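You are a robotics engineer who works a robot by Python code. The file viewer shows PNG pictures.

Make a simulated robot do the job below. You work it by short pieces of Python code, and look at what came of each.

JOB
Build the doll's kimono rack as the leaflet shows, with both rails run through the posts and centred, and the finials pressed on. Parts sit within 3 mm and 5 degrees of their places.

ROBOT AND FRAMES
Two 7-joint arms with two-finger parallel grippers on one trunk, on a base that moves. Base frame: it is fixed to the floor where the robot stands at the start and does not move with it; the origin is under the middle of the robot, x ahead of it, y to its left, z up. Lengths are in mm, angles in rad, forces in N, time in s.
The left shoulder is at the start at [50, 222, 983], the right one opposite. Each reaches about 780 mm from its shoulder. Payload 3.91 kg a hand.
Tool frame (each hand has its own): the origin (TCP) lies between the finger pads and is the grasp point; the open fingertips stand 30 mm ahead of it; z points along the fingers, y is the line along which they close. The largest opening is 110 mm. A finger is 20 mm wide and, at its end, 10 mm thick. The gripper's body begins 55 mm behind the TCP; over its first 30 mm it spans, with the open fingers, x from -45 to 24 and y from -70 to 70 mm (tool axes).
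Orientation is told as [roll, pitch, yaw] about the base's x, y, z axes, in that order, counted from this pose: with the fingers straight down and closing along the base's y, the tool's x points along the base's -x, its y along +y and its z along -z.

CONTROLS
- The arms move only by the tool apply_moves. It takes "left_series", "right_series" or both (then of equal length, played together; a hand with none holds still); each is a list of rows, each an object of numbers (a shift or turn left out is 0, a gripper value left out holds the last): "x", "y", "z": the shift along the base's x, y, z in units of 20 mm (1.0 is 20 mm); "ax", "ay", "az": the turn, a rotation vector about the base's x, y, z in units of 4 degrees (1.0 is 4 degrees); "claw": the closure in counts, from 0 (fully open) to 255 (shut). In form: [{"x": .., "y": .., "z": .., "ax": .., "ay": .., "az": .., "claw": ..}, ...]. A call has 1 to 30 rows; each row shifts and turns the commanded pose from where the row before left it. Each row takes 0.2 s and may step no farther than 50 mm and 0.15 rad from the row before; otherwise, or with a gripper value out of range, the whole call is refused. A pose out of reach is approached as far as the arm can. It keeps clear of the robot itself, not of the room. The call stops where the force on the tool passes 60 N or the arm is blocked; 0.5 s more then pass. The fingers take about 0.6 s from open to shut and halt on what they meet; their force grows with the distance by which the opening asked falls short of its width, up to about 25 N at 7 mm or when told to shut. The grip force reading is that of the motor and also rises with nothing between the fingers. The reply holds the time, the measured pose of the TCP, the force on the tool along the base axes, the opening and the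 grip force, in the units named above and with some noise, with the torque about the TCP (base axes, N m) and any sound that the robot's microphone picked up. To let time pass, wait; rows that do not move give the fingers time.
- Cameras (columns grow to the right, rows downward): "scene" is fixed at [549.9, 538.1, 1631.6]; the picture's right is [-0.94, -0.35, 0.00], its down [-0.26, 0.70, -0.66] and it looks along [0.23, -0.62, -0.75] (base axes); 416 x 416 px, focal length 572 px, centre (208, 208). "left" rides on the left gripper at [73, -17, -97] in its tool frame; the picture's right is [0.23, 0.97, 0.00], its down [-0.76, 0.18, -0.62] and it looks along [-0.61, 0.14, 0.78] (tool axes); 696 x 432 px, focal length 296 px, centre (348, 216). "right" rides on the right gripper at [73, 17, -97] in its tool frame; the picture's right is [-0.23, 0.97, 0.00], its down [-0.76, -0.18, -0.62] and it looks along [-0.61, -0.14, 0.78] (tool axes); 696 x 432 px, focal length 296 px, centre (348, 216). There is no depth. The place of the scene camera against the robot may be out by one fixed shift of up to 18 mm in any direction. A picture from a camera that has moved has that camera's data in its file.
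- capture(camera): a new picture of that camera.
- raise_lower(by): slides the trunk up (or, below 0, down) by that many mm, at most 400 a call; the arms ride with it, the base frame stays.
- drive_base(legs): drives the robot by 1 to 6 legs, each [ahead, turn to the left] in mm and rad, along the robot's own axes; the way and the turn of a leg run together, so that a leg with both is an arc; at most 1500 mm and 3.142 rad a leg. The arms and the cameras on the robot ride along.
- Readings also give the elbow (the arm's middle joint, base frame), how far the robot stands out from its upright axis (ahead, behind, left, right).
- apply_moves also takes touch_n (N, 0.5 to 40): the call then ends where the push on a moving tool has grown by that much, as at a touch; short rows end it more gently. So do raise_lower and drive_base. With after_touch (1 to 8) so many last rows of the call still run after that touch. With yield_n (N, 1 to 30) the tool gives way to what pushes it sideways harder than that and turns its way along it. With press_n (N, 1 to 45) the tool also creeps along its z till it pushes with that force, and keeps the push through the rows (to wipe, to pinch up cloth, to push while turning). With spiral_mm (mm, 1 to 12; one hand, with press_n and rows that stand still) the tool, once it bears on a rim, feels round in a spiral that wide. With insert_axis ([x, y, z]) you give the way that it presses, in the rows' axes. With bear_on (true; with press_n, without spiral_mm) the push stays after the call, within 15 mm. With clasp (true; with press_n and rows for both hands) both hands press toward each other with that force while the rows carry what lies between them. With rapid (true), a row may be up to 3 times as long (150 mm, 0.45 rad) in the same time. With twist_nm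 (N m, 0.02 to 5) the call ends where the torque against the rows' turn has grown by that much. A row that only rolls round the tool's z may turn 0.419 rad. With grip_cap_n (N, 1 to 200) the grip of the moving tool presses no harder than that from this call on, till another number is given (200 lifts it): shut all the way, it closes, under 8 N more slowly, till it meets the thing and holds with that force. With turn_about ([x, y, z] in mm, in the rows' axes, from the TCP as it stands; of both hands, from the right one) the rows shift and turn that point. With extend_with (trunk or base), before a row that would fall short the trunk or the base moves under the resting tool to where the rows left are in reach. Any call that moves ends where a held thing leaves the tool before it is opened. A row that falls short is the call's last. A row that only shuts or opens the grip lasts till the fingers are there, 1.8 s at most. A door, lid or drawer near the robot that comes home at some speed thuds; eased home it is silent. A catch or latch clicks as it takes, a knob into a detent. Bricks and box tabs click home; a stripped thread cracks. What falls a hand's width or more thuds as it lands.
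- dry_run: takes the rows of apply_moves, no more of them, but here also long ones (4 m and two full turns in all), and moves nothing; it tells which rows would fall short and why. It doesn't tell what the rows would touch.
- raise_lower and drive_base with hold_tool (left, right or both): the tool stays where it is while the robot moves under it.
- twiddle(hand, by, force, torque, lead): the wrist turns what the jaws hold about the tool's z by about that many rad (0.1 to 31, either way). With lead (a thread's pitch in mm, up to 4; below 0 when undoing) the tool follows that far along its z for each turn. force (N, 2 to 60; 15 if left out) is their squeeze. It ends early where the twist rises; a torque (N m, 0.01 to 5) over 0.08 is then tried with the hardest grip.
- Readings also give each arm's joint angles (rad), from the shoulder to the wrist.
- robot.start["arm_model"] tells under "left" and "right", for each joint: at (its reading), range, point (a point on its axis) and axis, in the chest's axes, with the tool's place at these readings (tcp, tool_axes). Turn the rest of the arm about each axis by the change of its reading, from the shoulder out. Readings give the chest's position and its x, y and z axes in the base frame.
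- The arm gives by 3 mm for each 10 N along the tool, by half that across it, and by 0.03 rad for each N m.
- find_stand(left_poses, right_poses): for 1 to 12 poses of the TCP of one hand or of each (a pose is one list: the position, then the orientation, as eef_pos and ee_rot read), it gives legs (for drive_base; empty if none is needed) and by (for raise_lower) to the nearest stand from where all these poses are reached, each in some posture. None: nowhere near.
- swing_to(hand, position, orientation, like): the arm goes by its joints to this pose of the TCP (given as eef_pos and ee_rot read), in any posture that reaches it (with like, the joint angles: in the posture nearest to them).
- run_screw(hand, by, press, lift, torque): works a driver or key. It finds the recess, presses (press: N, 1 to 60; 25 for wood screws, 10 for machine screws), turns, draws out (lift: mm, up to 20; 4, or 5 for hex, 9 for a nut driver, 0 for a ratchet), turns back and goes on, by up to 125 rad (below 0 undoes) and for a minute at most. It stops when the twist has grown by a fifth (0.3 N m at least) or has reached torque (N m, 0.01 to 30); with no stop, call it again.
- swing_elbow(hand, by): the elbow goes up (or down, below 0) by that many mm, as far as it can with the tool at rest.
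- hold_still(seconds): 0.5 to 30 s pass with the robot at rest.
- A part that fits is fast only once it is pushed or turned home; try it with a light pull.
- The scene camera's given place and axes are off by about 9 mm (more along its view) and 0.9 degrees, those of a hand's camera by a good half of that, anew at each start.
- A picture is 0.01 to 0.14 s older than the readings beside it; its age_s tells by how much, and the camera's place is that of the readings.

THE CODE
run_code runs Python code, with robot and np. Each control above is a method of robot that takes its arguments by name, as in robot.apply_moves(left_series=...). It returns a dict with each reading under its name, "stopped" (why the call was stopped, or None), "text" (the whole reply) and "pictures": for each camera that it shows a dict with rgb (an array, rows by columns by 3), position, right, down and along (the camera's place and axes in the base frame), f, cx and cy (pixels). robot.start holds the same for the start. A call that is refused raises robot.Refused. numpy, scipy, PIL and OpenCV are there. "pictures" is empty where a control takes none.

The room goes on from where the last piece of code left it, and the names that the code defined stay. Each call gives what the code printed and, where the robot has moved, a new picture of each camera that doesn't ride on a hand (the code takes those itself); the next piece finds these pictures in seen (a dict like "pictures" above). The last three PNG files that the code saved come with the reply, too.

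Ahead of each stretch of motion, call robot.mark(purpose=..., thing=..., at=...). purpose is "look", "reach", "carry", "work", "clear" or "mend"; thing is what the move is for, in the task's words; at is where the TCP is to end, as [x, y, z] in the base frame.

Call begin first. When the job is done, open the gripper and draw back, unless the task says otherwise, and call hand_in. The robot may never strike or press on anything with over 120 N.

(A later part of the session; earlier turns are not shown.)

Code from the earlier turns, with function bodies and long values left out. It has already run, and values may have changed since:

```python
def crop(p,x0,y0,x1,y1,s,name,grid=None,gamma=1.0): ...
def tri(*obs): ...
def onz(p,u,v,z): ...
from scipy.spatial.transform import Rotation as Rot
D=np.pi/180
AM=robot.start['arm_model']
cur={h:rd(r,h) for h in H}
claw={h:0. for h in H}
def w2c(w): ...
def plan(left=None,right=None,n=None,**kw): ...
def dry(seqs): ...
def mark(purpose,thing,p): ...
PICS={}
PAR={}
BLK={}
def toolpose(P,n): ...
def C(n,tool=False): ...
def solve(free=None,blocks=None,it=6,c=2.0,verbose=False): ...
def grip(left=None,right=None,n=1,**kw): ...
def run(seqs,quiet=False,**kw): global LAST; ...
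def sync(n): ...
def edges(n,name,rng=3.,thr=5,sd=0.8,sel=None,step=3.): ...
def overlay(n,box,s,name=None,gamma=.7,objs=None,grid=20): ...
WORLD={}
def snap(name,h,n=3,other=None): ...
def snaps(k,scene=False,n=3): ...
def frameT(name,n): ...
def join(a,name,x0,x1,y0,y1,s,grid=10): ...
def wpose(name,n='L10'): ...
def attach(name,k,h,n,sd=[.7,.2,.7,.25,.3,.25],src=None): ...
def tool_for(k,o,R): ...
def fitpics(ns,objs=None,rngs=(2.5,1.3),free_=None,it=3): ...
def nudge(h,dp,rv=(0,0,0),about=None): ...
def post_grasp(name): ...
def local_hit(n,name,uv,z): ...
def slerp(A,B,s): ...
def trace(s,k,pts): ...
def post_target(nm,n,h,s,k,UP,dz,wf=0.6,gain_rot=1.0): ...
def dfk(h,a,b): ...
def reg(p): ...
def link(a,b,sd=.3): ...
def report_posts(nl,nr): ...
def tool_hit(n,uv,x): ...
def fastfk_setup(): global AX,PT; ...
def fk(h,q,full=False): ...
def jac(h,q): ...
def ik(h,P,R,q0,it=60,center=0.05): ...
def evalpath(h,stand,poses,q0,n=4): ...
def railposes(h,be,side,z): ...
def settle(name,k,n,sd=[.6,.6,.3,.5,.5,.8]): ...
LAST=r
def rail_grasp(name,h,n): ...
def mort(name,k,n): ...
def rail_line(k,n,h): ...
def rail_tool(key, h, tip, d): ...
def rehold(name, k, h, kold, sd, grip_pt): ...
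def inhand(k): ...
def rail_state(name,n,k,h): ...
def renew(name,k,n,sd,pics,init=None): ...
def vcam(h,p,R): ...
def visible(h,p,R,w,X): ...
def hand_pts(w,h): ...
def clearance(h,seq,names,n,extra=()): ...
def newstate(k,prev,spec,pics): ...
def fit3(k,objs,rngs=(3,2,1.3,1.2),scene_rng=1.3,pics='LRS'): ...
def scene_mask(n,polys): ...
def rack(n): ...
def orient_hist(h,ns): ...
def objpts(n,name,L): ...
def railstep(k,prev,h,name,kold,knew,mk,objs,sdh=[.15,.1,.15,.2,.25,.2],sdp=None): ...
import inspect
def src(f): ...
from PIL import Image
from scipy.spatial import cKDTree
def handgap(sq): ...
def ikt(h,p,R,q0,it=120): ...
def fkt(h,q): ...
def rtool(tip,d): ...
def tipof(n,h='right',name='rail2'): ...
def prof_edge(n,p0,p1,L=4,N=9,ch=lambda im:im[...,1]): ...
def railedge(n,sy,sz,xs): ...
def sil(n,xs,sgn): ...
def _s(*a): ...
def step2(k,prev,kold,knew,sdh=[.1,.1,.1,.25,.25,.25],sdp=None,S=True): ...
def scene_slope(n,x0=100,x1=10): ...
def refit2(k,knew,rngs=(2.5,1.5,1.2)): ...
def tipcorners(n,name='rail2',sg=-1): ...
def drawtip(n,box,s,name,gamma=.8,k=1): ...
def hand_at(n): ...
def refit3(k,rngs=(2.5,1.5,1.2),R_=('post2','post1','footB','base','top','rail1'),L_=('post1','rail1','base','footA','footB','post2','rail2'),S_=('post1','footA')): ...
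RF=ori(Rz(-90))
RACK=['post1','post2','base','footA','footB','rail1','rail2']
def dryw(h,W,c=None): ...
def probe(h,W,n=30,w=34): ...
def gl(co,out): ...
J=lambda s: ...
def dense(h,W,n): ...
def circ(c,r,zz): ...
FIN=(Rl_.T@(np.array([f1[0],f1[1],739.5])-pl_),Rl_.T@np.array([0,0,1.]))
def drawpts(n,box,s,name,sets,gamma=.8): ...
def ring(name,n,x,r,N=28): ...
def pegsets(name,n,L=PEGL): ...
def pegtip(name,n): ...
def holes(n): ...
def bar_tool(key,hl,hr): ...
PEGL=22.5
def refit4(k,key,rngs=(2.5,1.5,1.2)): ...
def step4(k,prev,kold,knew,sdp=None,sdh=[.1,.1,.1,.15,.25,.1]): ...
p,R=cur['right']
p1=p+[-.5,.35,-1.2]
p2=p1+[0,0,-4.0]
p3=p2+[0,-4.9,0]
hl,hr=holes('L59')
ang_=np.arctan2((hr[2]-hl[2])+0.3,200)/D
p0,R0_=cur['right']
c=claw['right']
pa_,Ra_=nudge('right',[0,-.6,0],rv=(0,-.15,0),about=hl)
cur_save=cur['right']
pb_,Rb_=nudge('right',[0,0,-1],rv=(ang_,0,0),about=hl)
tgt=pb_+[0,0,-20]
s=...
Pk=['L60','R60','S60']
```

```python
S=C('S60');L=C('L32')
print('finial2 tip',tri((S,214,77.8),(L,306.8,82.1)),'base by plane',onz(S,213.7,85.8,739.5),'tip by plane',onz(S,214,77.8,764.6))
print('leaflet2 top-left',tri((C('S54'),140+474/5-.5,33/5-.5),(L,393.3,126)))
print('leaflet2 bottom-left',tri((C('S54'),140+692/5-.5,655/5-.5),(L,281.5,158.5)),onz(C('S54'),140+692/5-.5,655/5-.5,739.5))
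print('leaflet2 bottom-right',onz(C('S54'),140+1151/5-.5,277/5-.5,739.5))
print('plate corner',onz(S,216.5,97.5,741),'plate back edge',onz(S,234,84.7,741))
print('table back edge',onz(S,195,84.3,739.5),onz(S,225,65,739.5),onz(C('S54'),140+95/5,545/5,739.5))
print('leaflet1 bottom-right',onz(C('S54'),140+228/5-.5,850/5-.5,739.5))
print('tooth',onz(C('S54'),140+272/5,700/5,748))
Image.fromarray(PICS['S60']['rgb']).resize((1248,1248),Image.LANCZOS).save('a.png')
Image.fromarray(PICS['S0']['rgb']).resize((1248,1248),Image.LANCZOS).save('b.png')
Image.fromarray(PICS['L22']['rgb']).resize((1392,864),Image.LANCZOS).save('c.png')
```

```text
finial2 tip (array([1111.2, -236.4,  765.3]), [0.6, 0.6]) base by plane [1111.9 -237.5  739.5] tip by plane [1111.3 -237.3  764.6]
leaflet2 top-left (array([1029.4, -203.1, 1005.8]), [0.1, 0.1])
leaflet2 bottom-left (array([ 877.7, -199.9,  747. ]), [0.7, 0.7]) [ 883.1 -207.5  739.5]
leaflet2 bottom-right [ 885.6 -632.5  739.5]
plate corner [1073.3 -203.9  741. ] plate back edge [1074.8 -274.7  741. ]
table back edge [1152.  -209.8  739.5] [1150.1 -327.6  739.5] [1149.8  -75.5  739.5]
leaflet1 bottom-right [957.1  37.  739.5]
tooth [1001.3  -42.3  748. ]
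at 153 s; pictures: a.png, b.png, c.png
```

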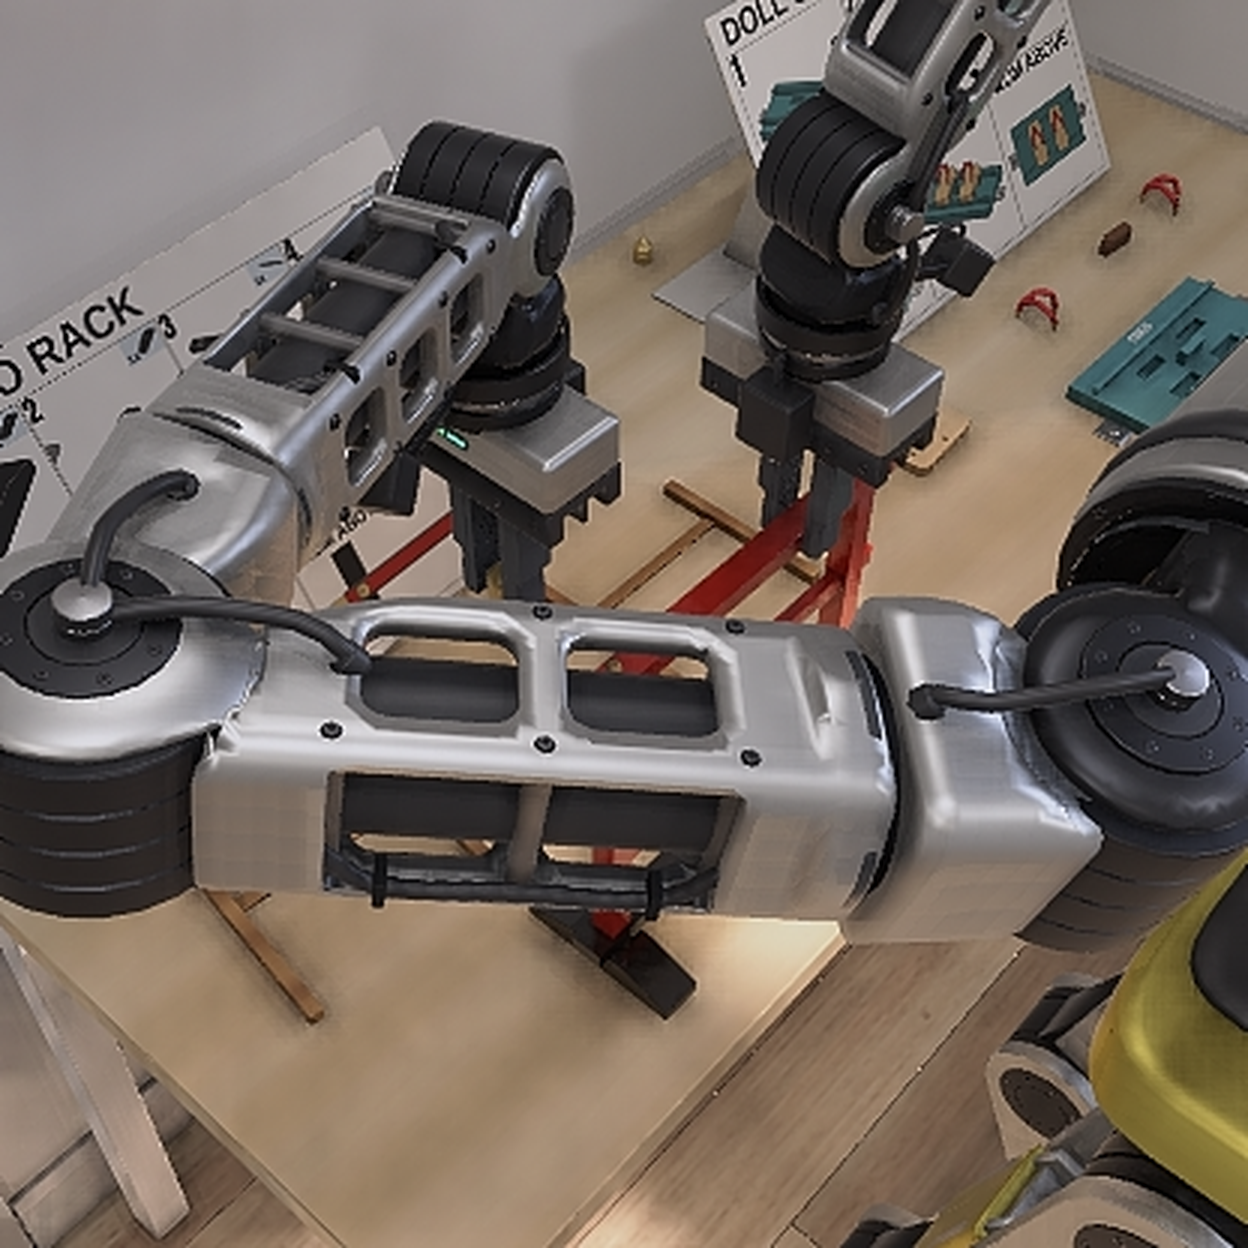

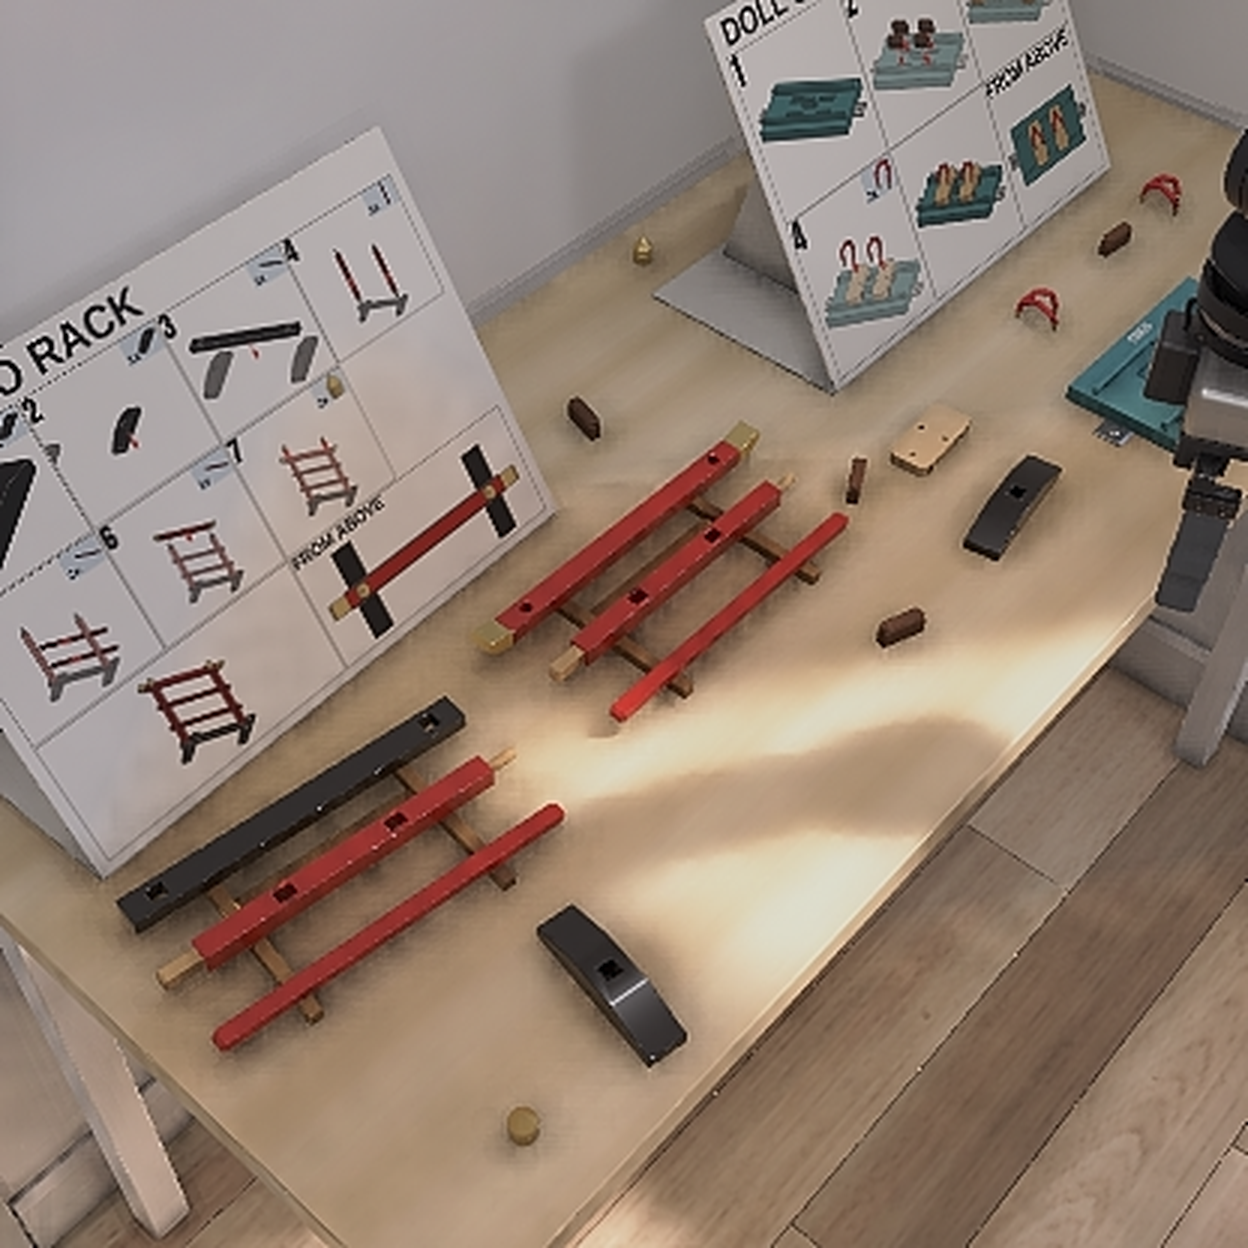

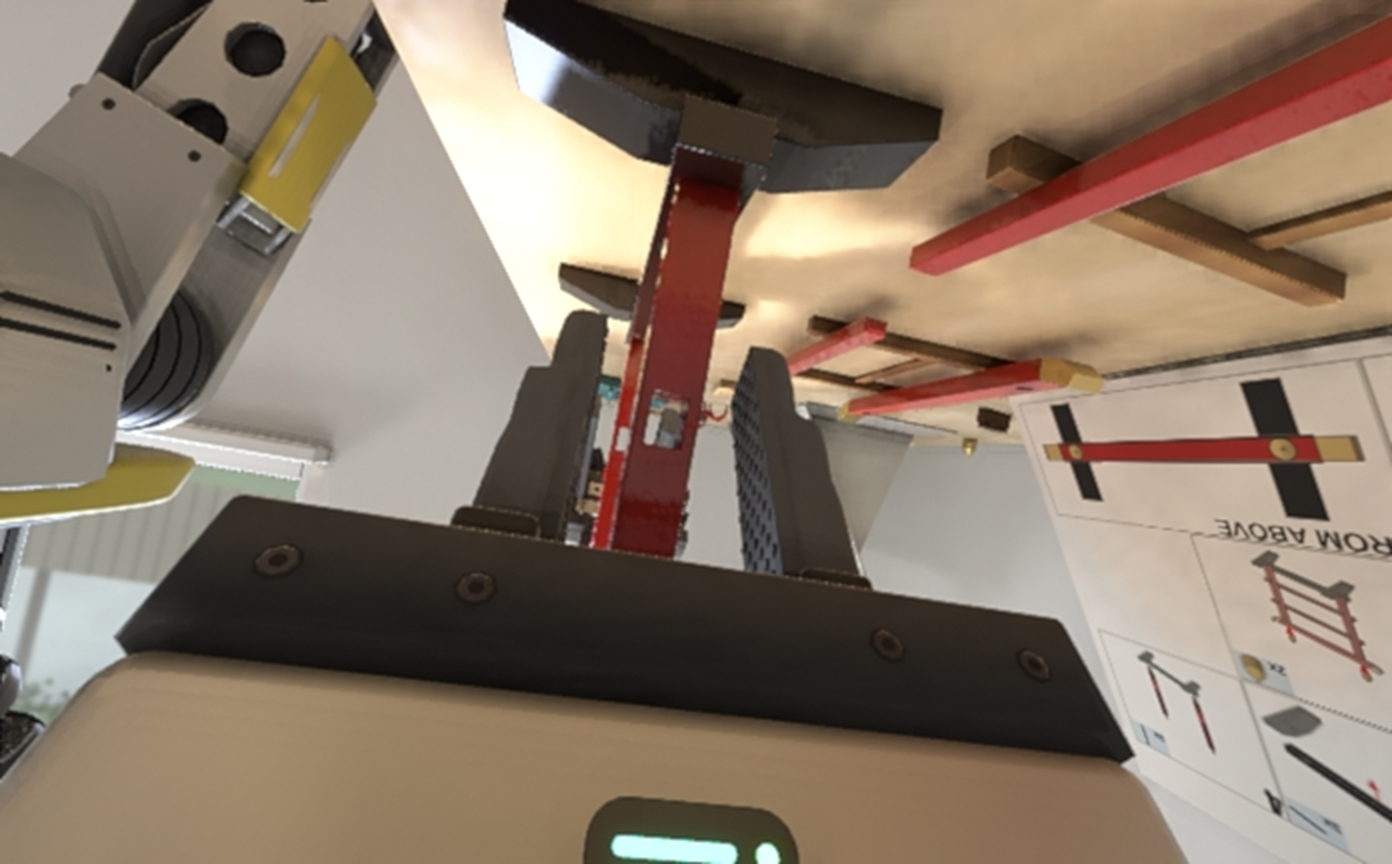

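```python
f2=np.array([1111.3,-237.0,739.5])
P_,R_,pts,axs=fk('right',np.array(LAST['right_joint angles']),full=True);print([np.round(x) for x in pts],P_.round(0))
def panel(u0,v0,v1):
    return np.array([[u0+146*s,v,740+266*s] for s in np.linspace(0,1,40) for v in np.linspace(v0,v1,30)])
rib=np.array([[883+146*s+(1074-883-146*s-(99*s/.62))*t,-283,740+266*s] for s in np.linspace(0,.62,20) for t in np.linspace(0,1,20)])
OBST={'leaf2':np.vstack([panel(881,-202,-630),rib]),'leaf1':panel(955,37,470),
 'wall':np.array([[1155,v,z_] for v in np.arange(-450,100,8) for z_ in np.arange(740,1100,8)],float),
 'tooth':np.array([[1001+a,-42+b,760] for a in np.linspace(-17,17,6) for b in np.linspace(-17,17,6)]),
 'plate':np.array([[u,v,743] for u in np.linspace(883,1074,25) for v in np.linspace(-202,-290,12)]),
 'rack':np.array([[u,v,z_] for u in(668,687) for v in np.arange(42,336,8) for z_ in np.arange(760,1022,10)],float)}
TREES={k_:cKDTree(v_) for k_,v_ in OBST.items()}
def tilted(head,th):
    # heading (deg, from +u toward +v), tilt from straight down; camera on top
    hd=np.array([np.cos(head*D),np.sin(head*D),0]);up_=np.array([0,0,1.])
    zt=hd*np.sin(th*D)-up_*np.cos(th*D);xt=hd*np.cos(th*D)+up_*np.sin(th*D);return np.stack([xt,np.cross(zt,xt),zt],1)
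def fin_grasp(base,head,th,back=1.5,lift=1.8):
    R=tilted(head,th);hd=np.array([np.cos(head*D),np.sin(head*D),0])
    return np.array(base,float)+hd*back+[0,0,lift]-R@[-10,0,30],R
def armcheck(h,q,chest,w=30):
    P_,R_,pts,axs=fk(h,np.array(q),full=True);c=np.array(chest,float);X=hand_pts(w,h)@R_.T+P_+c
    sh,el,wr=pts[1]+c,pts[3]+c,pts[5]+c;out={}
    for k_,T_ in TREES.items():
        d1=T_.query(X)[0].min();d2=(T_.query(el+np.outer(np.linspace(0,1,15),wr-el))[0]-np.linspace(72,55,15)).min();d3=(T_.query(sh+np.outer(np.linspace(0,1,12),el-sh))[0]-72).min()
        out[k_]=int(min(d1,d2,d3))
    out['table']=int(min(np.sort(X[np.linalg.norm(X-P_-c,axis=1)>50][:,2])[0],wr[2]-55,el[2]-75)-739.5)
    return out
rg=np.array(AM['right']['range'])
for cu,cz in((373,1100),(373,1000),(373,920),(440,1100),(440,1000)):
    for th in(50,60,70):
        for head in(-32,-40,-48):
            p_,R_=fin_grasp(f2,head,th);q,e,er,el=ik('right',p_-[cu,130,cz],R_,np.array([1.3,.3,-1.5,.8,-1.5,-.5,0.]),it=150)
            if e<1: print(cu,cz,th,head,q.round(2),'m %.2f'%np.minimum(q-rg[:,0],rg[:,1]-q).min(),(el+[cu,130,cz]).round(0),armcheck('right',q,[cu,130,cz]))
            else: print(cu,cz,th,head,'short',round(e),round(er,2))
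```

```text
[array([  50., -158.,    0.]), array([  50., -222.,    0.]), array([ 108., -210.,   67.]), array([ 252., -168.,  213.]), array([ 279., -105.,  148.]), array([303.,  10.,  -9.]), array([303.,  10., -64.])] [ 304.   11. -199.]
373 1100 50 -32 short 8 0.01
373 1100 50 -40 short 22 0.01
373 1100 50 -48 short 38 0.01
373 1100 60 -32 [ 1.1   0.2  -1.21  0.26  0.02 -0.56 -1.69] m 0.23 [ 690. -133.  973.] {'leaf2': 4, 'leaf1': 128, 'wall': 19, 'tooth': 63, 'plate': 9, 'rack': 97, 'table': 13}
373 1100 60 -40 short 14 0.01
373 1100 60 -48 short 23 0.04
373 1100 70 -32 [ 1.04  0.16 -1.12  0.21 -0.5  -0.55 -1.29] m 0.18 [ 683. -121.  957.] {'leaf2': 12, 'leaf1': 116, 'wall': 22, 'tooth': 42, 'plate': 1, 'rack': 88, 'table': -2}
373 1100 70 -40 short 17 0.01
373 1100 70 -48 short 31 0.01
373 1000 50 -32 [ 1.32  0.43 -1.41  0.67  0.61 -0.9  -2.02] m 0.64 [ 694. -199.  934.] {'leaf2': -8, 'leaf1': 139, 'wall': 17, 'tooth': 85, 'plate': 12, 'rack': 142, 'table': 29}
373 1000 50 -40 [ 1.32  0.31 -1.33  0.5   0.52 -0.96 -1.96] m 0.46 [ 705. -165.  933.] {'leaf2': 8, 'leaf1': 111, 'wall': 14, 'tooth': 77, 'plate': 11, 'rack': 119, 'table': 29}
373 1000 50 -48 short 10 0.03
373 1000 60 -32 [ 1.22  0.48 -1.34  0.83  0.27 -0.9  -1.79] m 0.79 [ 681. -213.  911.] {'leaf2': 2, 'leaf1': 128, 'wall': 19, 'tooth': 63, 'plate': 9, 'rack': 153, 'table': 13}
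373 1000 60 -40 [ 1.23  0.37 -1.29  0.68  0.21 -0.99 -1.74] m 0.64 [ 693. -181.  910.] {'leaf2': 19, 'leaf1': 97, 'wall': 17, 'tooth': 52, 'plate': 8, 'rack': 132, 'table': 13}
373 1000 60 -48 [ 1.26  0.19 -1.22  0.39  0.13 -1.   -1.7 ] m 0.35 [ 707. -131.  917.] {'leaf2': 32, 'leaf1': 67, 'wall': 16, 'tooth': 47, 'plate': 7, 'rack': 94, 'table': 13}
373 1000 70 -32 [ 1.11  0.48 -1.24  0.88 -0.07 -0.9  -1.62] m 0.84 [ 670. -213.  885.] {'leaf2': 8, 'leaf1': 116, 'wall': 22, 'tooth': 42, 'plate': 1, 'rack': 156, 'table': -2}
373 1000 70 -40 [ 1.13  0.36 -1.21  0.73 -0.12 -1.   -1.58] m 0.69 [ 684. -180.  885.] {'leaf2': 26, 'leaf1': 83, 'wall': 20, 'tooth': 22, 'plate': 0, 'rack': 133, 'table': -2}
373 1000 70 -48 [ 1.18  0.19 -1.17  0.44 -0.17 -1.02 -1.53] m 0.41 [ 700. -131.  895.] {'leaf2': 32, 'leaf1': 53, 'wall': 18, 'tooth': 15, 'plate': 4, 'rack': 95, 'table': -2}
373 920 50 -32 [ 1.47  0.49 -1.45  0.79  0.72 -1.03 -2.08] m 0.75 [ 694. -215.  895.] {'leaf2': -9, 'leaf1': 139, 'wall': 17, 'tooth': 85, 'plate': 12, 'rack': 151, 'table': 29}
373 920 50 -40 [ 1.46  0.39 -1.4   0.65  0.63 -1.11 -2.  ] m 0.62 [ 705. -187.  893.] {'leaf2': 4, 'leaf1': 111, 'wall': 14, 'tooth': 77, 'plate': 11, 'rack': 133, 'table': 29}
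373 920 50 -48 [ 1.47  0.23 -1.31  0.39  0.53 -1.13 -1.97] m 0.36 [ 716. -141.  896.] {'leaf2': 22, 'leaf1': 84, 'wall': 14, 'tooth': 76, 'plate': 10, 'rack': 100, 'table': 29}
373 920 60 -32 [ 1.38  0.55 -1.4   0.96  0.43 -1.03 -1.88] m 0.93 [ 682. -232.  874.] {'leaf2': 0, 'leaf1': 128, 'wall': 19, 'tooth': 63, 'plate': 9, 'rack': 162, 'table': 13}
373 920 60 -40 [ 1.38  0.45 -1.36  0.84  0.36 -1.13 -1.82] m 0.80 [ 695. -204.  871.] {'leaf2': 13, 'leaf1': 97, 'wall': 17, 'tooth': 52, 'plate': 8, 'rack': 145, 'table': 13}
373 920 60 -48 [ 1.39  0.32 -1.31  0.64  0.3  -1.19 -1.78] m 0.60 [ 708. -167.  872.] {'leaf2': 30, 'leaf1': 67, 'wall': 16, 'tooth': 47, 'plate': 7, 'rack': 120, 'table': 13}
373 920 70 -32 [ 1.27  0.57 -1.32  1.05  0.12 -1.02 -1.72] m 0.98 [ 673. -237.  847.] {'leaf2': 4, 'leaf1': 116, 'wall': 22, 'tooth': 42, 'plate': 1, 'rack': 167, 'table': -2}
373 920 70 -40 [ 1.27  0.47 -1.29  0.92  0.06 -1.14 -1.69] m 0.87 [ 687. -209.  845.] {'leaf2': 19, 'leaf1': 83, 'wall': 20, 'tooth': 22, 'plate': 0, 'rack': 149, 'table': -2}
373 920 70 -48 [ 1.29  0.33 -1.25  0.73  0.01 -1.21 -1.65] m 0.70 [ 701. -171.  847.] {'leaf2': 32, 'leaf1': 53, 'wall': 18, 'tooth': 15, 'plate': 4, 'rack': 124, 'table': -2}
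440 1100 50 -32 [ 1.05  0.6  -1.33  1.01  0.34 -0.93 -1.75] m 0.98 [ 715. -244.  976.] {'leaf2': -11, 'leaf1': 139, 'wall': 17, 'tooth': 85, 'plate': 12, 'rack': 143, 'table': 29}
440 1100 50 -40 [ 1.05  0.52 -1.29  0.92  0.3  -1.04 -1.67] m 0.89 [ 726. -222.  972.] {'leaf2': 0, 'leaf1': 111, 'wall': 14, 'tooth': 77, 'plate': 11, 'rack': 134, 'table': 29}
440 1100 50 -48 [ 1.07  0.42 -1.26  0.79  0.27 -1.12 -1.61] m 0.76 [ 738. -196.  970.] {'leaf2': 12, 'leaf1': 84, 'wall': 14, 'tooth': 76, 'plate': 10, 'rack': 121, 'table': 29}
440 1100 60 -32 [ 0.93  0.59 -1.24  1.06  0.   -0.94 -1.58] m 0.99 [ 701. -241.  951.] {'leaf2': 0, 'leaf1': 128, 'wall': 19, 'tooth': 63, 'plate': 9, 'rack': 143, 'table': 13}
440 1100 60 -40 [ 0.95  0.5  -1.21  0.96 -0.02 -1.06 -1.54] m 0.90 [ 714. -217.  947.] {'leaf2': 13, 'leaf1': 97, 'wall': 17, 'tooth': 52, 'plate': 8, 'rack': 133, 'table': 13}
440 1100 60 -48 [ 0.97  0.39 -1.18  0.82 -0.04 -1.14 -1.49] m 0.78 [ 728. -188.  947.] {'leaf2': 27, 'leaf1': 67, 'wall': 16, 'tooth': 47, 'plate': 7, 'rack': 119, 'table': 13}
440 1100 70 -32 [ 0.82  0.54 -1.14  1.04 -0.34 -0.94 -1.43] m 0.94 [ 688. -230.  925.] {'leaf2': 6, 'leaf1': 116, 'wall': 22, 'tooth': 42, 'plate': 1, 'rack': 141, 'table': -2}
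440 1100 70 -40 [ 0.84  0.44 -1.11  0.93 -0.35 -1.06 -1.41] m 0.84 [ 702. -204.  923.] {'leaf2': 22, 'leaf1': 83, 'wall': 20, 'tooth': 22, 'plate': 0, 'rack': 129, 'table': -2}
440 1100 70 -48 [ 0.89  0.33 -1.09  0.76 -0.36 -1.14 -1.38] m 0.73 [ 719. -171.  926.] {'leaf2': 32, 'leaf1': 53, 'wall': 18, 'tooth': 15, 'plate': 4, 'rack': 113, 'table': -2}
440 1000 50 -32 [ 1.25  0.72 -1.4   1.23  0.51 -1.11 -1.82] m 0.90 [ 716. -273.  929.] {'leaf2': -16, 'leaf1': 139, 'wall': 17, 'tooth': 85, 'plate': 12, 'rack': 144, 'table': 29}
440 1000 50 -40 [ 1.26  0.64 -1.39  1.16  0.48 -1.22 -1.73] m 0.79 [ 729. -255.  926.] {'leaf2': -6, 'leaf1': 111, 'wall': 14, 'tooth': 77, 'plate': 11, 'rack': 139, 'table': 29}
440 1000 50 -48 [ 1.27  0.56 -1.39  1.06  0.46 -1.31 -1.65] m 0.69 [ 742. -234.  926.] {'leaf2': 2, 'leaf1': 84, 'wall': 14, 'tooth': 76, 'plate': 10, 'rack': 132, 'table': 29}
440 1000 60 -32 [ 1.13  0.73 -1.32  1.31  0.22 -1.12 -1.68] m 0.89 [ 705. -276.  904.] {'leaf2': -6, 'leaf1': 128, 'wall': 19, 'tooth': 63, 'plate': 9, 'rack': 145, 'table': 13}
440 1000 60 -40 [ 1.14  0.64 -1.31  1.23  0.19 -1.24 -1.62] m 0.76 [ 719. -255.  901.] {'leaf2': 3, 'leaf1': 97, 'wall': 17, 'tooth': 52, 'plate': 8, 'rack': 140, 'table': 13}
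440 1000 60 -48 [ 1.16  0.55 -1.31  1.12  0.18 -1.35 -1.57] m 0.66 [ 734. -231.  899.] {'leaf2': 12, 'leaf1': 67, 'wall': 16, 'tooth': 47, 'plate': 7, 'rack': 133, 'table': 13}
440 1000 70 -32 [ 0.99  0.71 -1.22  1.34 -0.09 -1.12 -1.58] m 0.89 [ 693. -271.  875.] {'leaf2': 0, 'leaf1': 116, 'wall': 22, 'tooth': 42, 'plate': 1, 'rack': 146, 'table': -2}
440 1000 70 -40 [ 1.    0.61 -1.19  1.25 -0.12 -1.25 -1.56] m 0.75 [ 708. -248.  869.] {'leaf2': 9, 'leaf1': 83, 'wall': 20, 'tooth': 22, 'plate': 0, 'rack': 140, 'table': -2}
440 1000 70 -48 [ 1.01  0.5  -1.15  1.13 -0.15 -1.36 -1.54] m 0.65 [ 723. -220.  864.] {'leaf2': 19, 'leaf1': 53, 'wall': 18, 'tooth': 15, 'plate': 4, 'rack': 131, 'table': -2}
at 153 s; pictures: none, as the robot has not moved
```

```python
HEAD,TILT=-44,60
gF2,RF2=fin_grasp(f2,HEAD,TILT);hd=np.array([np.cos(HEAD*D),np.sin(HEAD*D),0]);print(gF2)
settle('top','top_f60','R60',sd=[.6,.8,.6,.4,.4,.3])
sync('R60');sync('L60');pR,RR=cur['right'];pL,RL_=cur['left']
stage=gF2-hd*125;stage[2]=1030;print(stage)
RW=[(pR+[0,0,55],RR,34),((790,50,1085),slerp(RR,RF2,.35)),((920,-70,1062),slerp(RR,RF2,.85)),(stage,RF2,30)]
hl,hr=holes('L60');pegL=np.array([hl[0],hl[1],1003.9]);print(pegL)
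Rf=Rot.align_vectors([[0,0,1]],[RF@FIN[1]])[0].as_matrix()@RF
pf=pegL+[0,0,6]-Rf@FIN[0];print(pf)
LW=[(pL+[-15,-2,6],RL_),(pf+[12,0,5],Rf),(pf,Rf)]
c0=dict(claw);claw['right']=w2c(34)
sr=plan(right=RW,blend=22)['right'];claw.update(c0);n_=len(sr)
sl=[(pL,RL_,255)]*3+plan(left=LW,blend=10,n=8)['left'];sl+=[sl[-1]]*(n_-len(sl))
sq={'left':sl,'right':sr};print(handgap(sq),clearance('right',sr,RACK+['top'],'L60'));dry(sq)
print([int(min(T_.query(hand_pts(30,'right')@R_.T+p_)[0].min() for k_,T_ in TREES.items() if k_!='rack')) for p_,R_,_ in sr])
print(visible('right',stage,RF2,30,[f2+[0,0,12]]),visible('right',stage-[0,0,208],RF2,30,[f2+[0,0,12]]))
```

```text
[1097.287 -223.468  764.96 ]
[1007.369 -136.635 1030.   ]
[ 677.778  287.812 1003.9  ]
[ 677.677  288.54  1041.911]
[ 67.  67.  67.  68.  69.  69.  72.  80.  92. 107. 122. 137. 155. 176. 202. 228. 245. 253.] [  8.  16.  37.  37.  44.  62.  86. 107. 129. 137. 152. 159. 164. 169. 173. 174. 177. 179.]
18 rows; dry: every row is in reach
[339, 349, 354, 339, 319, 299, 280, 259, 237, 217, 200, 182, 152, 121, 90, 59, 41, 34]
([[375.0, 186.0]], [True]) ([[347.0, 80.0]], [True])
at 153 s; pictures: scene
```

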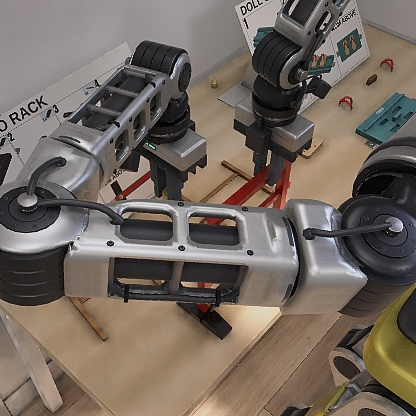

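```python
mark('clear','top bar',pR+[0,0,55])
grip(right=34,quiet=True)
mark('carry','left finial to the left peg (right hand reaches toward the other finial)',pf)
r=run(sq)
snaps(61,scene=True);link('L60','L61');Pk=['L61','R61','S61']
newstate(61,'L60',dict(post1=[.2,.4,.2,.7,.4,.4],post2=[.2,.3,.15,.7,.4,.3],rail1=[.3,1,.3,.3,.2,.2],rail2=[.3,1,.3,.3,.2,.2],top=[1,1.5,.5,.4,.4,.4]),Pk)
overlay('L61',(250,40,430,280),4,'a.png',objs=['top','post1','rail2','rail1','base','footA'])
Image.fromarray(PICS['R61']['rgb']).resize((1392,864),Image.LANCZOS).save('b.png')
overlay('S61',(170,135,320,345),5,'c.png',objs=['top','rail2','post1','post2','rail1'])
```

```text
t 157.6 stopped: None
 l p [ 678.   290.5 1043.7] dp [0.4 2.  1.8] dR [ 0.05 -0.1  -0.33] F [-0.6 -0.6  0.8] M [0.01 0.   0.  ] w 15.9 f 24.5 q [ 1.82  0.9  -1.73  2.35  1.7  -1.48 -0.14] el [ 620.  573. 1253.]
 r p [1006.7 -136.4 1031.6] dp [-0.7  0.2  1.6] dR [ 0.19  0.23 -0.12] F [-0.4  0.1  0.6] M [0.05 0.01 0.02] w 30.2 f 0.1 q [ 1.78  0.41 -2.2   1.37 -2.33  1.35  2.  ] el [ 699. -196. 1257.]
 chest z 1209.6 ["left joints allow a turn about the tool's z of: [2.793, -3.142]", "right joints allow a turn about the tool's z of: [1.396, -5.061]"]
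at 158 s; pictures: scene, a.png, b.png, c.png
```

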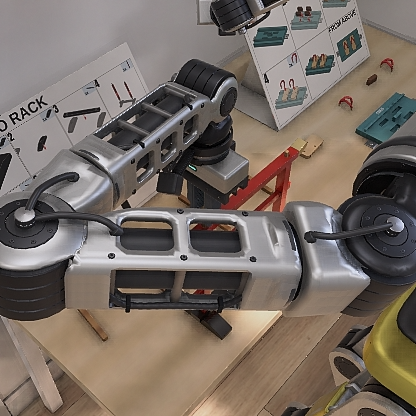

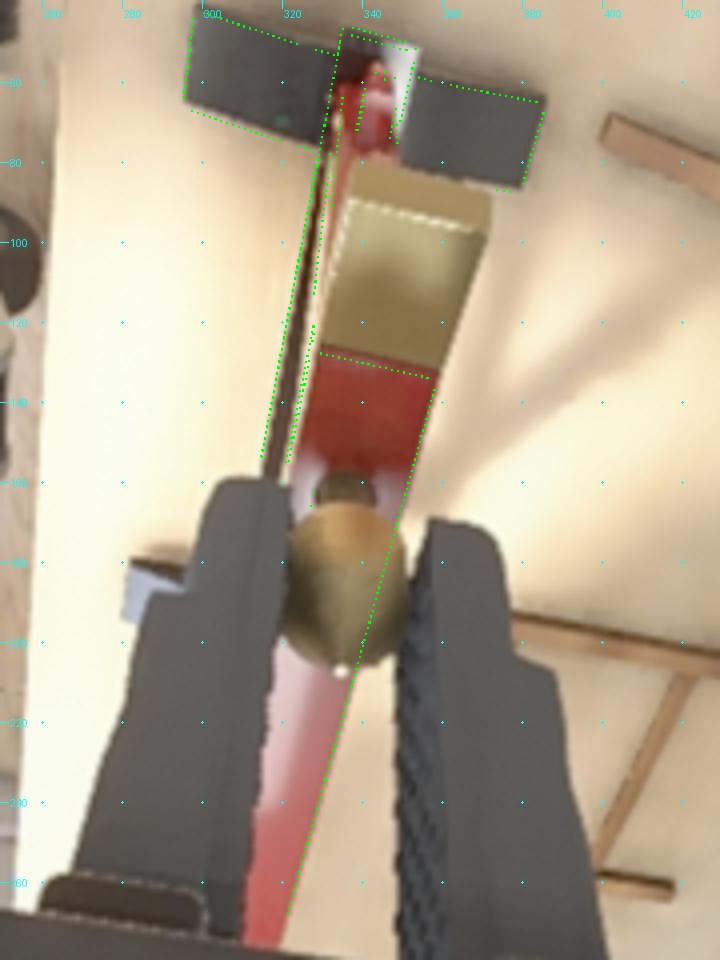

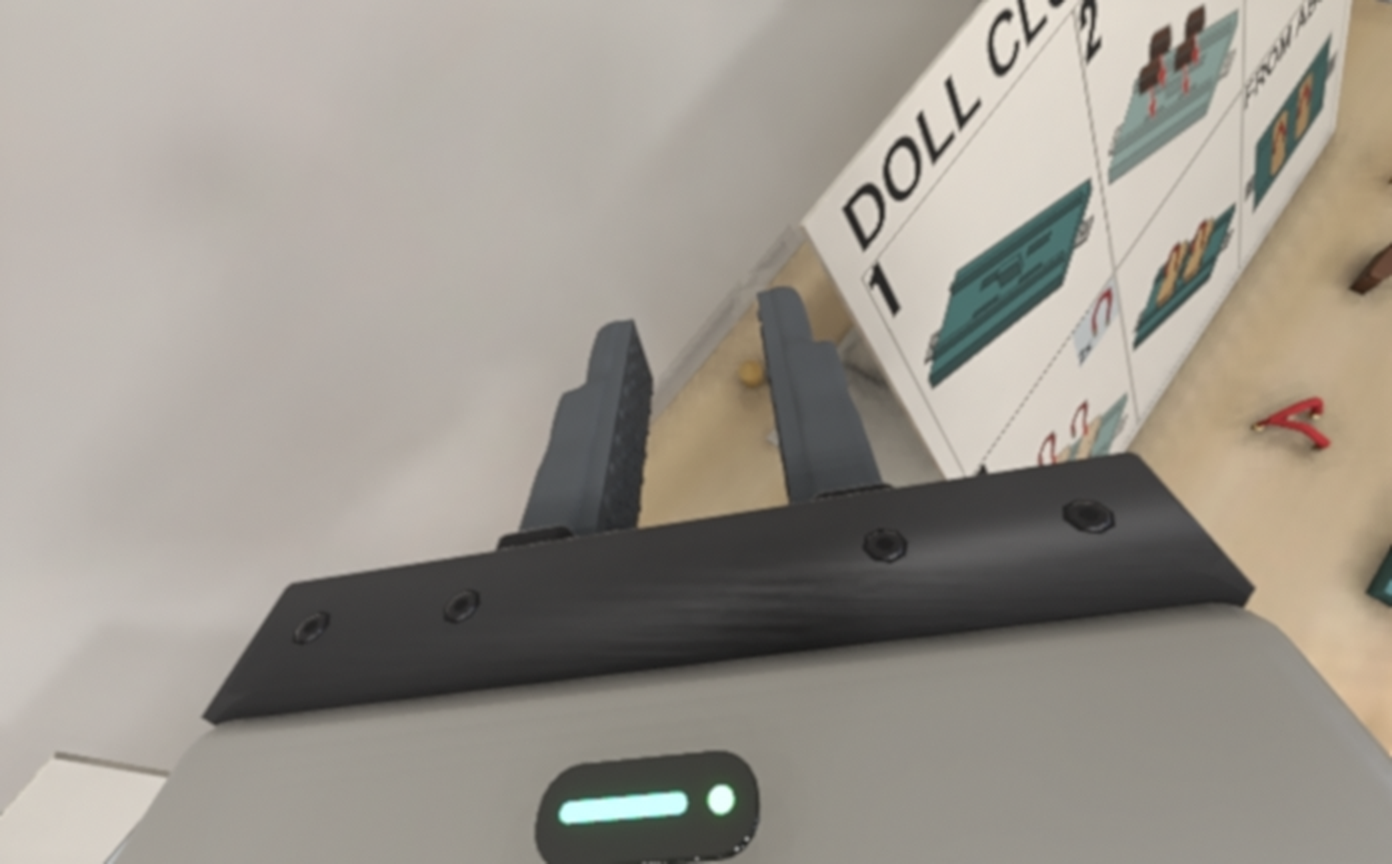

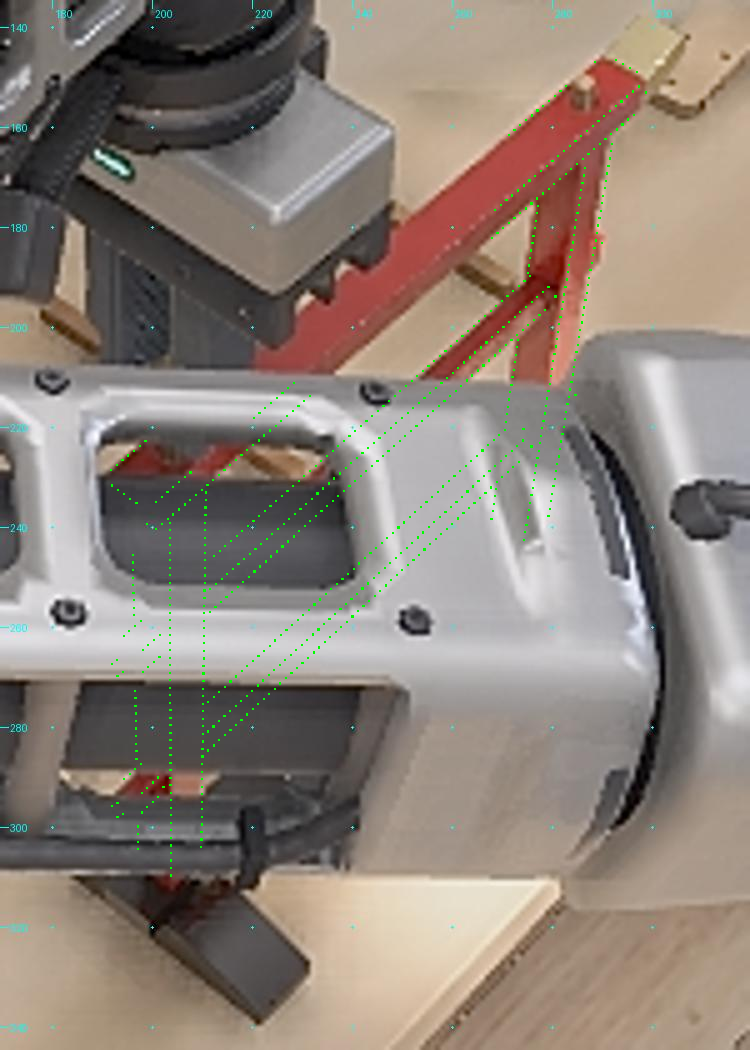

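```python
for rng in (3,2,1.5,1.2):
    for nm in ('top','base','footA'): edges('L61',nm,rng=rng,sel=(lambda i,t,q: not(160<q[1]<210)) if nm=='top' else None)
    edges('S61','top',rng=1.3,sel=lambda i,t,q:q[0]>250)
    solve(it=3)
def finpose(n,F=None):
    F=FIN if F is None else F;p,R=toolpose(PAR,n);return p+R@F[0],R@F[1]
def finsets(n,F=None):
    b_,a_=finpose(n,F);return [(circ(b_,8.3,b_[2])[::3],(255,0,255)),(circ(b_+a_*12,8.3,b_[2]+12)[::3],(255,128,255)),([b_+a_*25.1],(255,0,0))]
def pegon(c,zt):
    return [(circ(c,4.1,zt)[::3],(0,255,0)),(circ(c,4.0,zt+7.3)[::3],(0,255,255)),(circ(c,2.4,zt+9.8)[::3],(255,255,0))]
def tophole(n,s):
    o,R=wpose('top',n);return o+R@[s*100,0,6.4]
h1=tophole('L61',-1);b_,a_=finpose('L61');print(wpose('top','L61'),h1,b_,a_,b_-h1,toolpose(PAR,'L61')[0])
drawpts('L61',(305,115,365,215),10,'a.png',pegon(h1,h1[2])+finsets('L61'))
overlay('L61',(300,110,380,215),9,'b.png',objs=['top'])
```

```text
(array([676.868, 188.559, 988.454]), array([[ 0.001,  1.   , -0.001],
       [-1.   ,  0.001, -0.001],
       [-0.001,  0.001,  1.   ]])) [676.765 288.554 994.942] [ 678.02   288.495 1011.284] [-0.001  0.     1.   ] [ 1.255 -0.058 16.342] [ 677.881  289.231 1043.295]
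at 158 s; pictures: a.png, b.png
```

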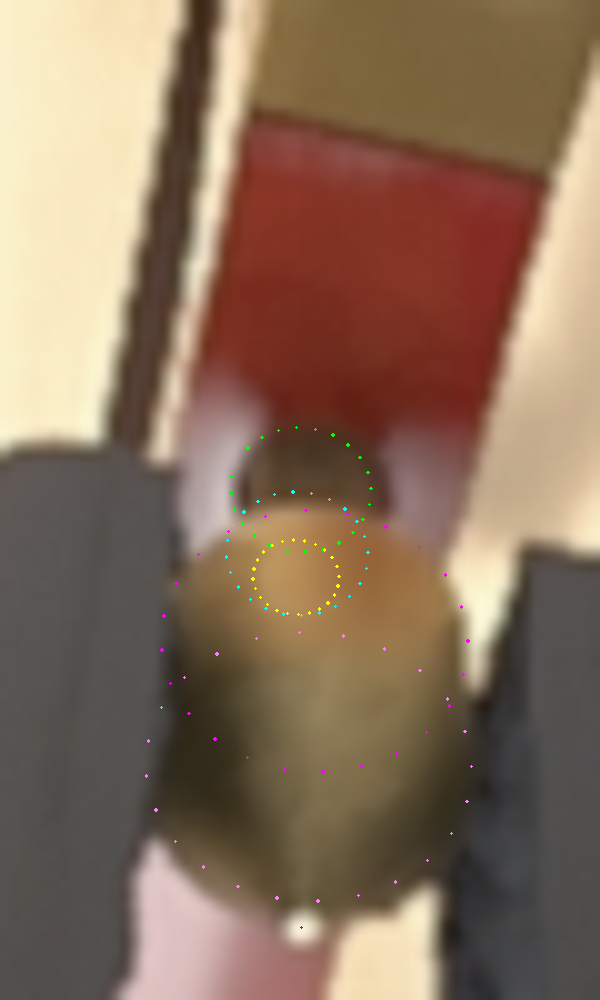

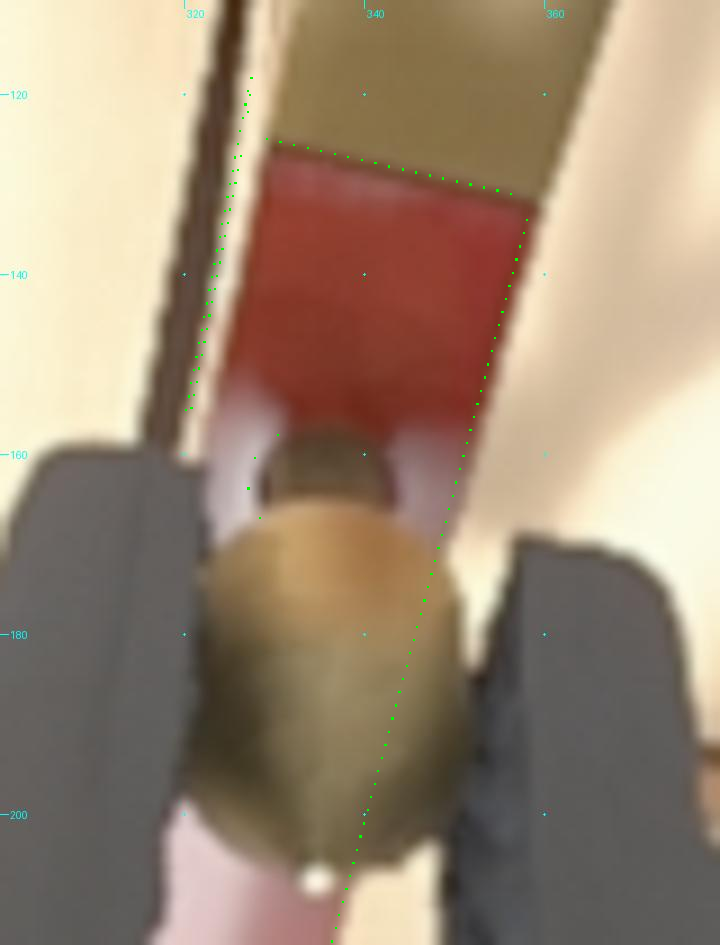

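```python
BLK.pop('L61:e:top',None)
p,R=cur['left'];c=255;p1=p+[-.5,0,-3];tgt=p1+[0,0,-15]
mark('work','left finial onto its peg',tgt)
r=run({'left':[(p1+[0,0,-x],R,c) for x in(0,2.5,5,7.5,10,12.5,15)]},touch_n=4)
snaps(62,scene=False);link('L61','L62')
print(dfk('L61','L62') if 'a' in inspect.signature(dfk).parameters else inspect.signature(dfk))
for rng in (2,1.3):
    for nm in ('base','footA'): edges('L62',nm,rng=rng)
    solve(it=3)
print(toolpose(PAR,'L61')[0],toolpose(PAR,'L62')[0],finpose('L62'))
drawpts('L62',(305,115,365,215),10,'a.png',finsets('L62'))
```

```text
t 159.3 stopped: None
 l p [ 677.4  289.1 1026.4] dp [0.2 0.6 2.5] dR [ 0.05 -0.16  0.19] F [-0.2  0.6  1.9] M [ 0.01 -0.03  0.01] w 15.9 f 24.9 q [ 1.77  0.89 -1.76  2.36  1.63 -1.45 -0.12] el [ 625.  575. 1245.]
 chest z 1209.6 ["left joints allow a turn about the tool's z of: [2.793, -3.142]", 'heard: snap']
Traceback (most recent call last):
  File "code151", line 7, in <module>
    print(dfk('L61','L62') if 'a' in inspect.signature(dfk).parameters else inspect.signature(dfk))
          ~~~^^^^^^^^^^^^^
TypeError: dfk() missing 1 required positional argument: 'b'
at 159 s; pictures: scene
```

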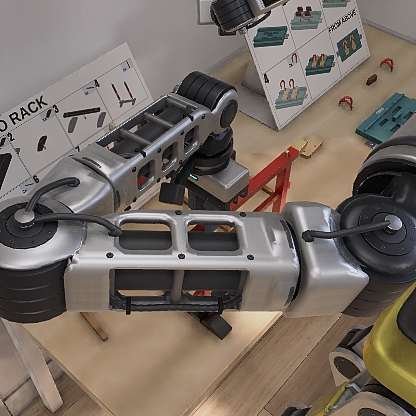

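```python
for rng in (2,1.3):
    for nm in ('base','footA'): edges('L62',nm,rng=rng)
    solve(it=3)
print(toolpose(PAR,'L61')[0],toolpose(PAR,'L62')[0],finpose('L62'),LAST['text'][-400:])
drawpts('L62',(305,115,365,215),10,'a.png',finsets('L62'))
```

```text
[ 677.922  289.246 1043.587] [ 677.104  288.308 1026.196] (array([677.284, 287.598, 994.185]), array([-0.002, -0.001,  1.   ])) 0.414, -2.203, 1.374, -2.332, 1.347, 2.005]
right_elbow: [576.0, -434.7, 1253.9]
left joints allow a turn about the tool's z of: [2.793, -3.142]
trunk travel left (down, up): [-451.0, 32.0]
robot x, y, heading: [392.5, -17.6, -0.372]
stands out: [673.0, 293.0, 504.0, 402.0]
chest position: [394.7, -17.0, 1209.6]
chest axes: [[0.9314, -0.364, 0.0], [0.364, 0.9314, 0.0], [0.0, 0.0, 1.0]]
heard: snap
at 159 s; pictures: a.png
```

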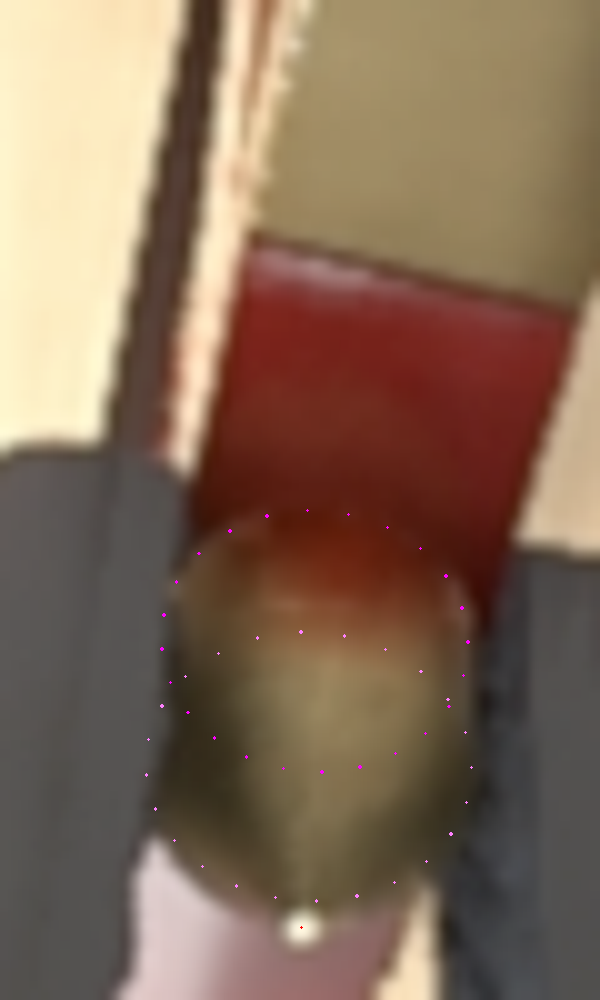

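```python
p,R=cur['left'];tgt=p+[0,0,-2.8]
mark('work','left finial, pressing it home',tgt)
r=run({'left':[(p+[0,0,-x],R,255) for x in(1.4,2.8)]})
snaps(63,scene=False);link('L62','L63',.2)
for rng in (2,1.3):
    for nm in ('base','footA'): edges('L63',nm,rng=rng)
    solve(it=3)
print(toolpose(PAR,'L63')[0],finpose('L63'))
drawpts('L63',(305,115,365,215),10,'a.png',finsets('L63'))
```

```text
t 159.9 stopped: None
 l p [ 677.1  289.3 1026.3] dp [-0.1  0.8  5.2] dR [ 0.05 -0.22  0.13] F [ 0.3 -0.4  6.7] M [-0.02  0.02 -0.01] w 15.9 f 25.5 q [ 1.77  0.89 -1.76  2.36  1.63 -1.45 -0.12] el [ 625.  575. 1245.]
 chest z 1209.7 ["left joints allow a turn about the tool's z of: [2.793, -3.142]"]
[ 676.798  288.37  1026.102] (array([677.02 , 287.666, 994.092]), array([-0.004, -0.001,  1.   ]))
at 160 s; pictures: scene, a.png
```

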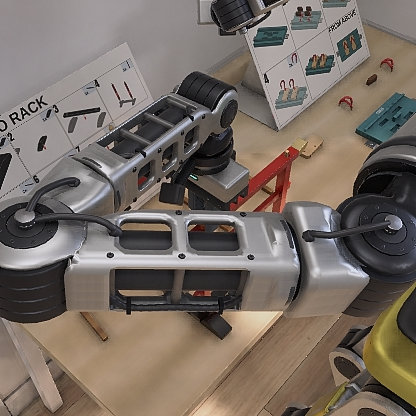

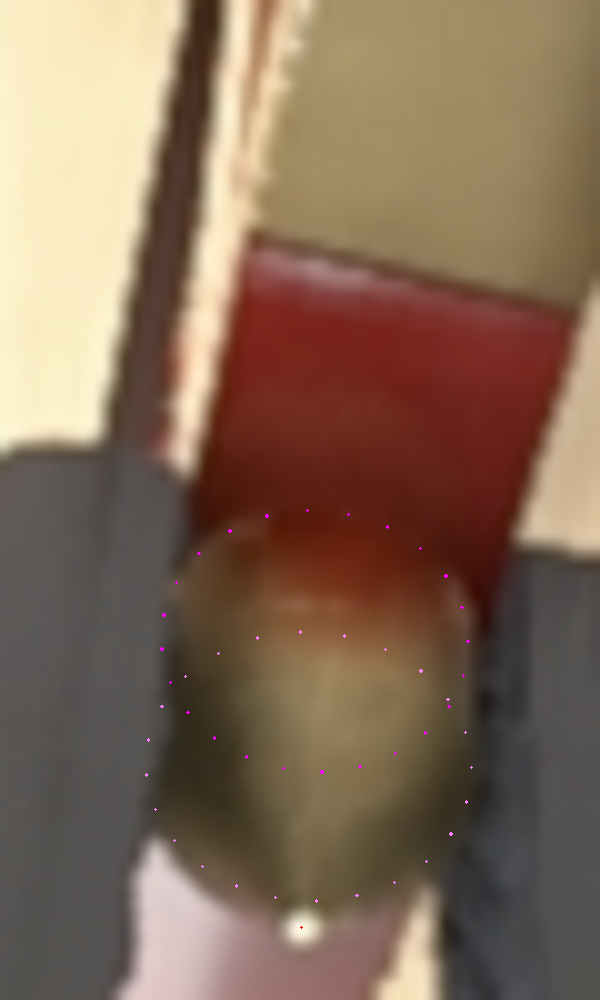

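```python
p,R=cur['left'];p1=p+[0,0,3.4];park=np.array([690,475,1078.])
mark('clear','left finial',park)
s=[(p+[0,0,2],R,255),(p1,R,255),(p1,R,w2c(32))]
cur_s=cur['left'];cur['left']=(p1,R);c0=claw['left'];claw['left']=w2c(32)
s+=plan(left=[(p1+[0,0,48],R),((685,380,1082),RF),(park,RF)],blend=16)['left'];cur['left']=cur_s;claw['left']=c0
print([x[0].round(0).tolist() for x in s]);dry({'left':s})
r=run({'left':s})
snaps(64,scene=True)
Image.fromarray(PICS['L64']['rgb']).resize((1392,864),Image.LANCZOS).save('b.png')
overlay('S64',(170,135,320,345),5,'c.png',objs=['top','rail2','post1','post2','rail1'])
```

```text
[[677.0, 289.0, 1023.0], [677.0, 289.0, 1025.0], [677.0, 289.0, 1025.0], [677.0, 289.0, 1033.0], [677.0, 289.0, 1053.0], [678.0, 300.0, 1073.0], [681.0, 329.0, 1077.0], [683.0, 359.0, 1080.0], [685.0, 389.0, 1081.0], [687.0, 420.0, 1080.0], [689.0, 449.0, 1079.0], [690.0, 467.0, 1078.0], [690.0, 475.0, 1078.0]]
13 rows; dry: every row is in reach
t 163.0 stopped: None
 l p [ 690.8  475.6 1079.4] dp [0.8 0.6 1.4] dR [-0.11 -0.    0.19] F [-0.3  0.5 -0.3] M [-0.    0.01  0.02] w 32.4 f 0.0 q [ 1.85  1.5  -1.65  2.21  1.71 -1.72 -0.85] el [ 461.  645. 1223.]
 chest z 1212.1 ["left joints allow a turn about the tool's z of: [2.094, -3.84]"]
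at 163 s; pictures: scene, b.png, c.png
```

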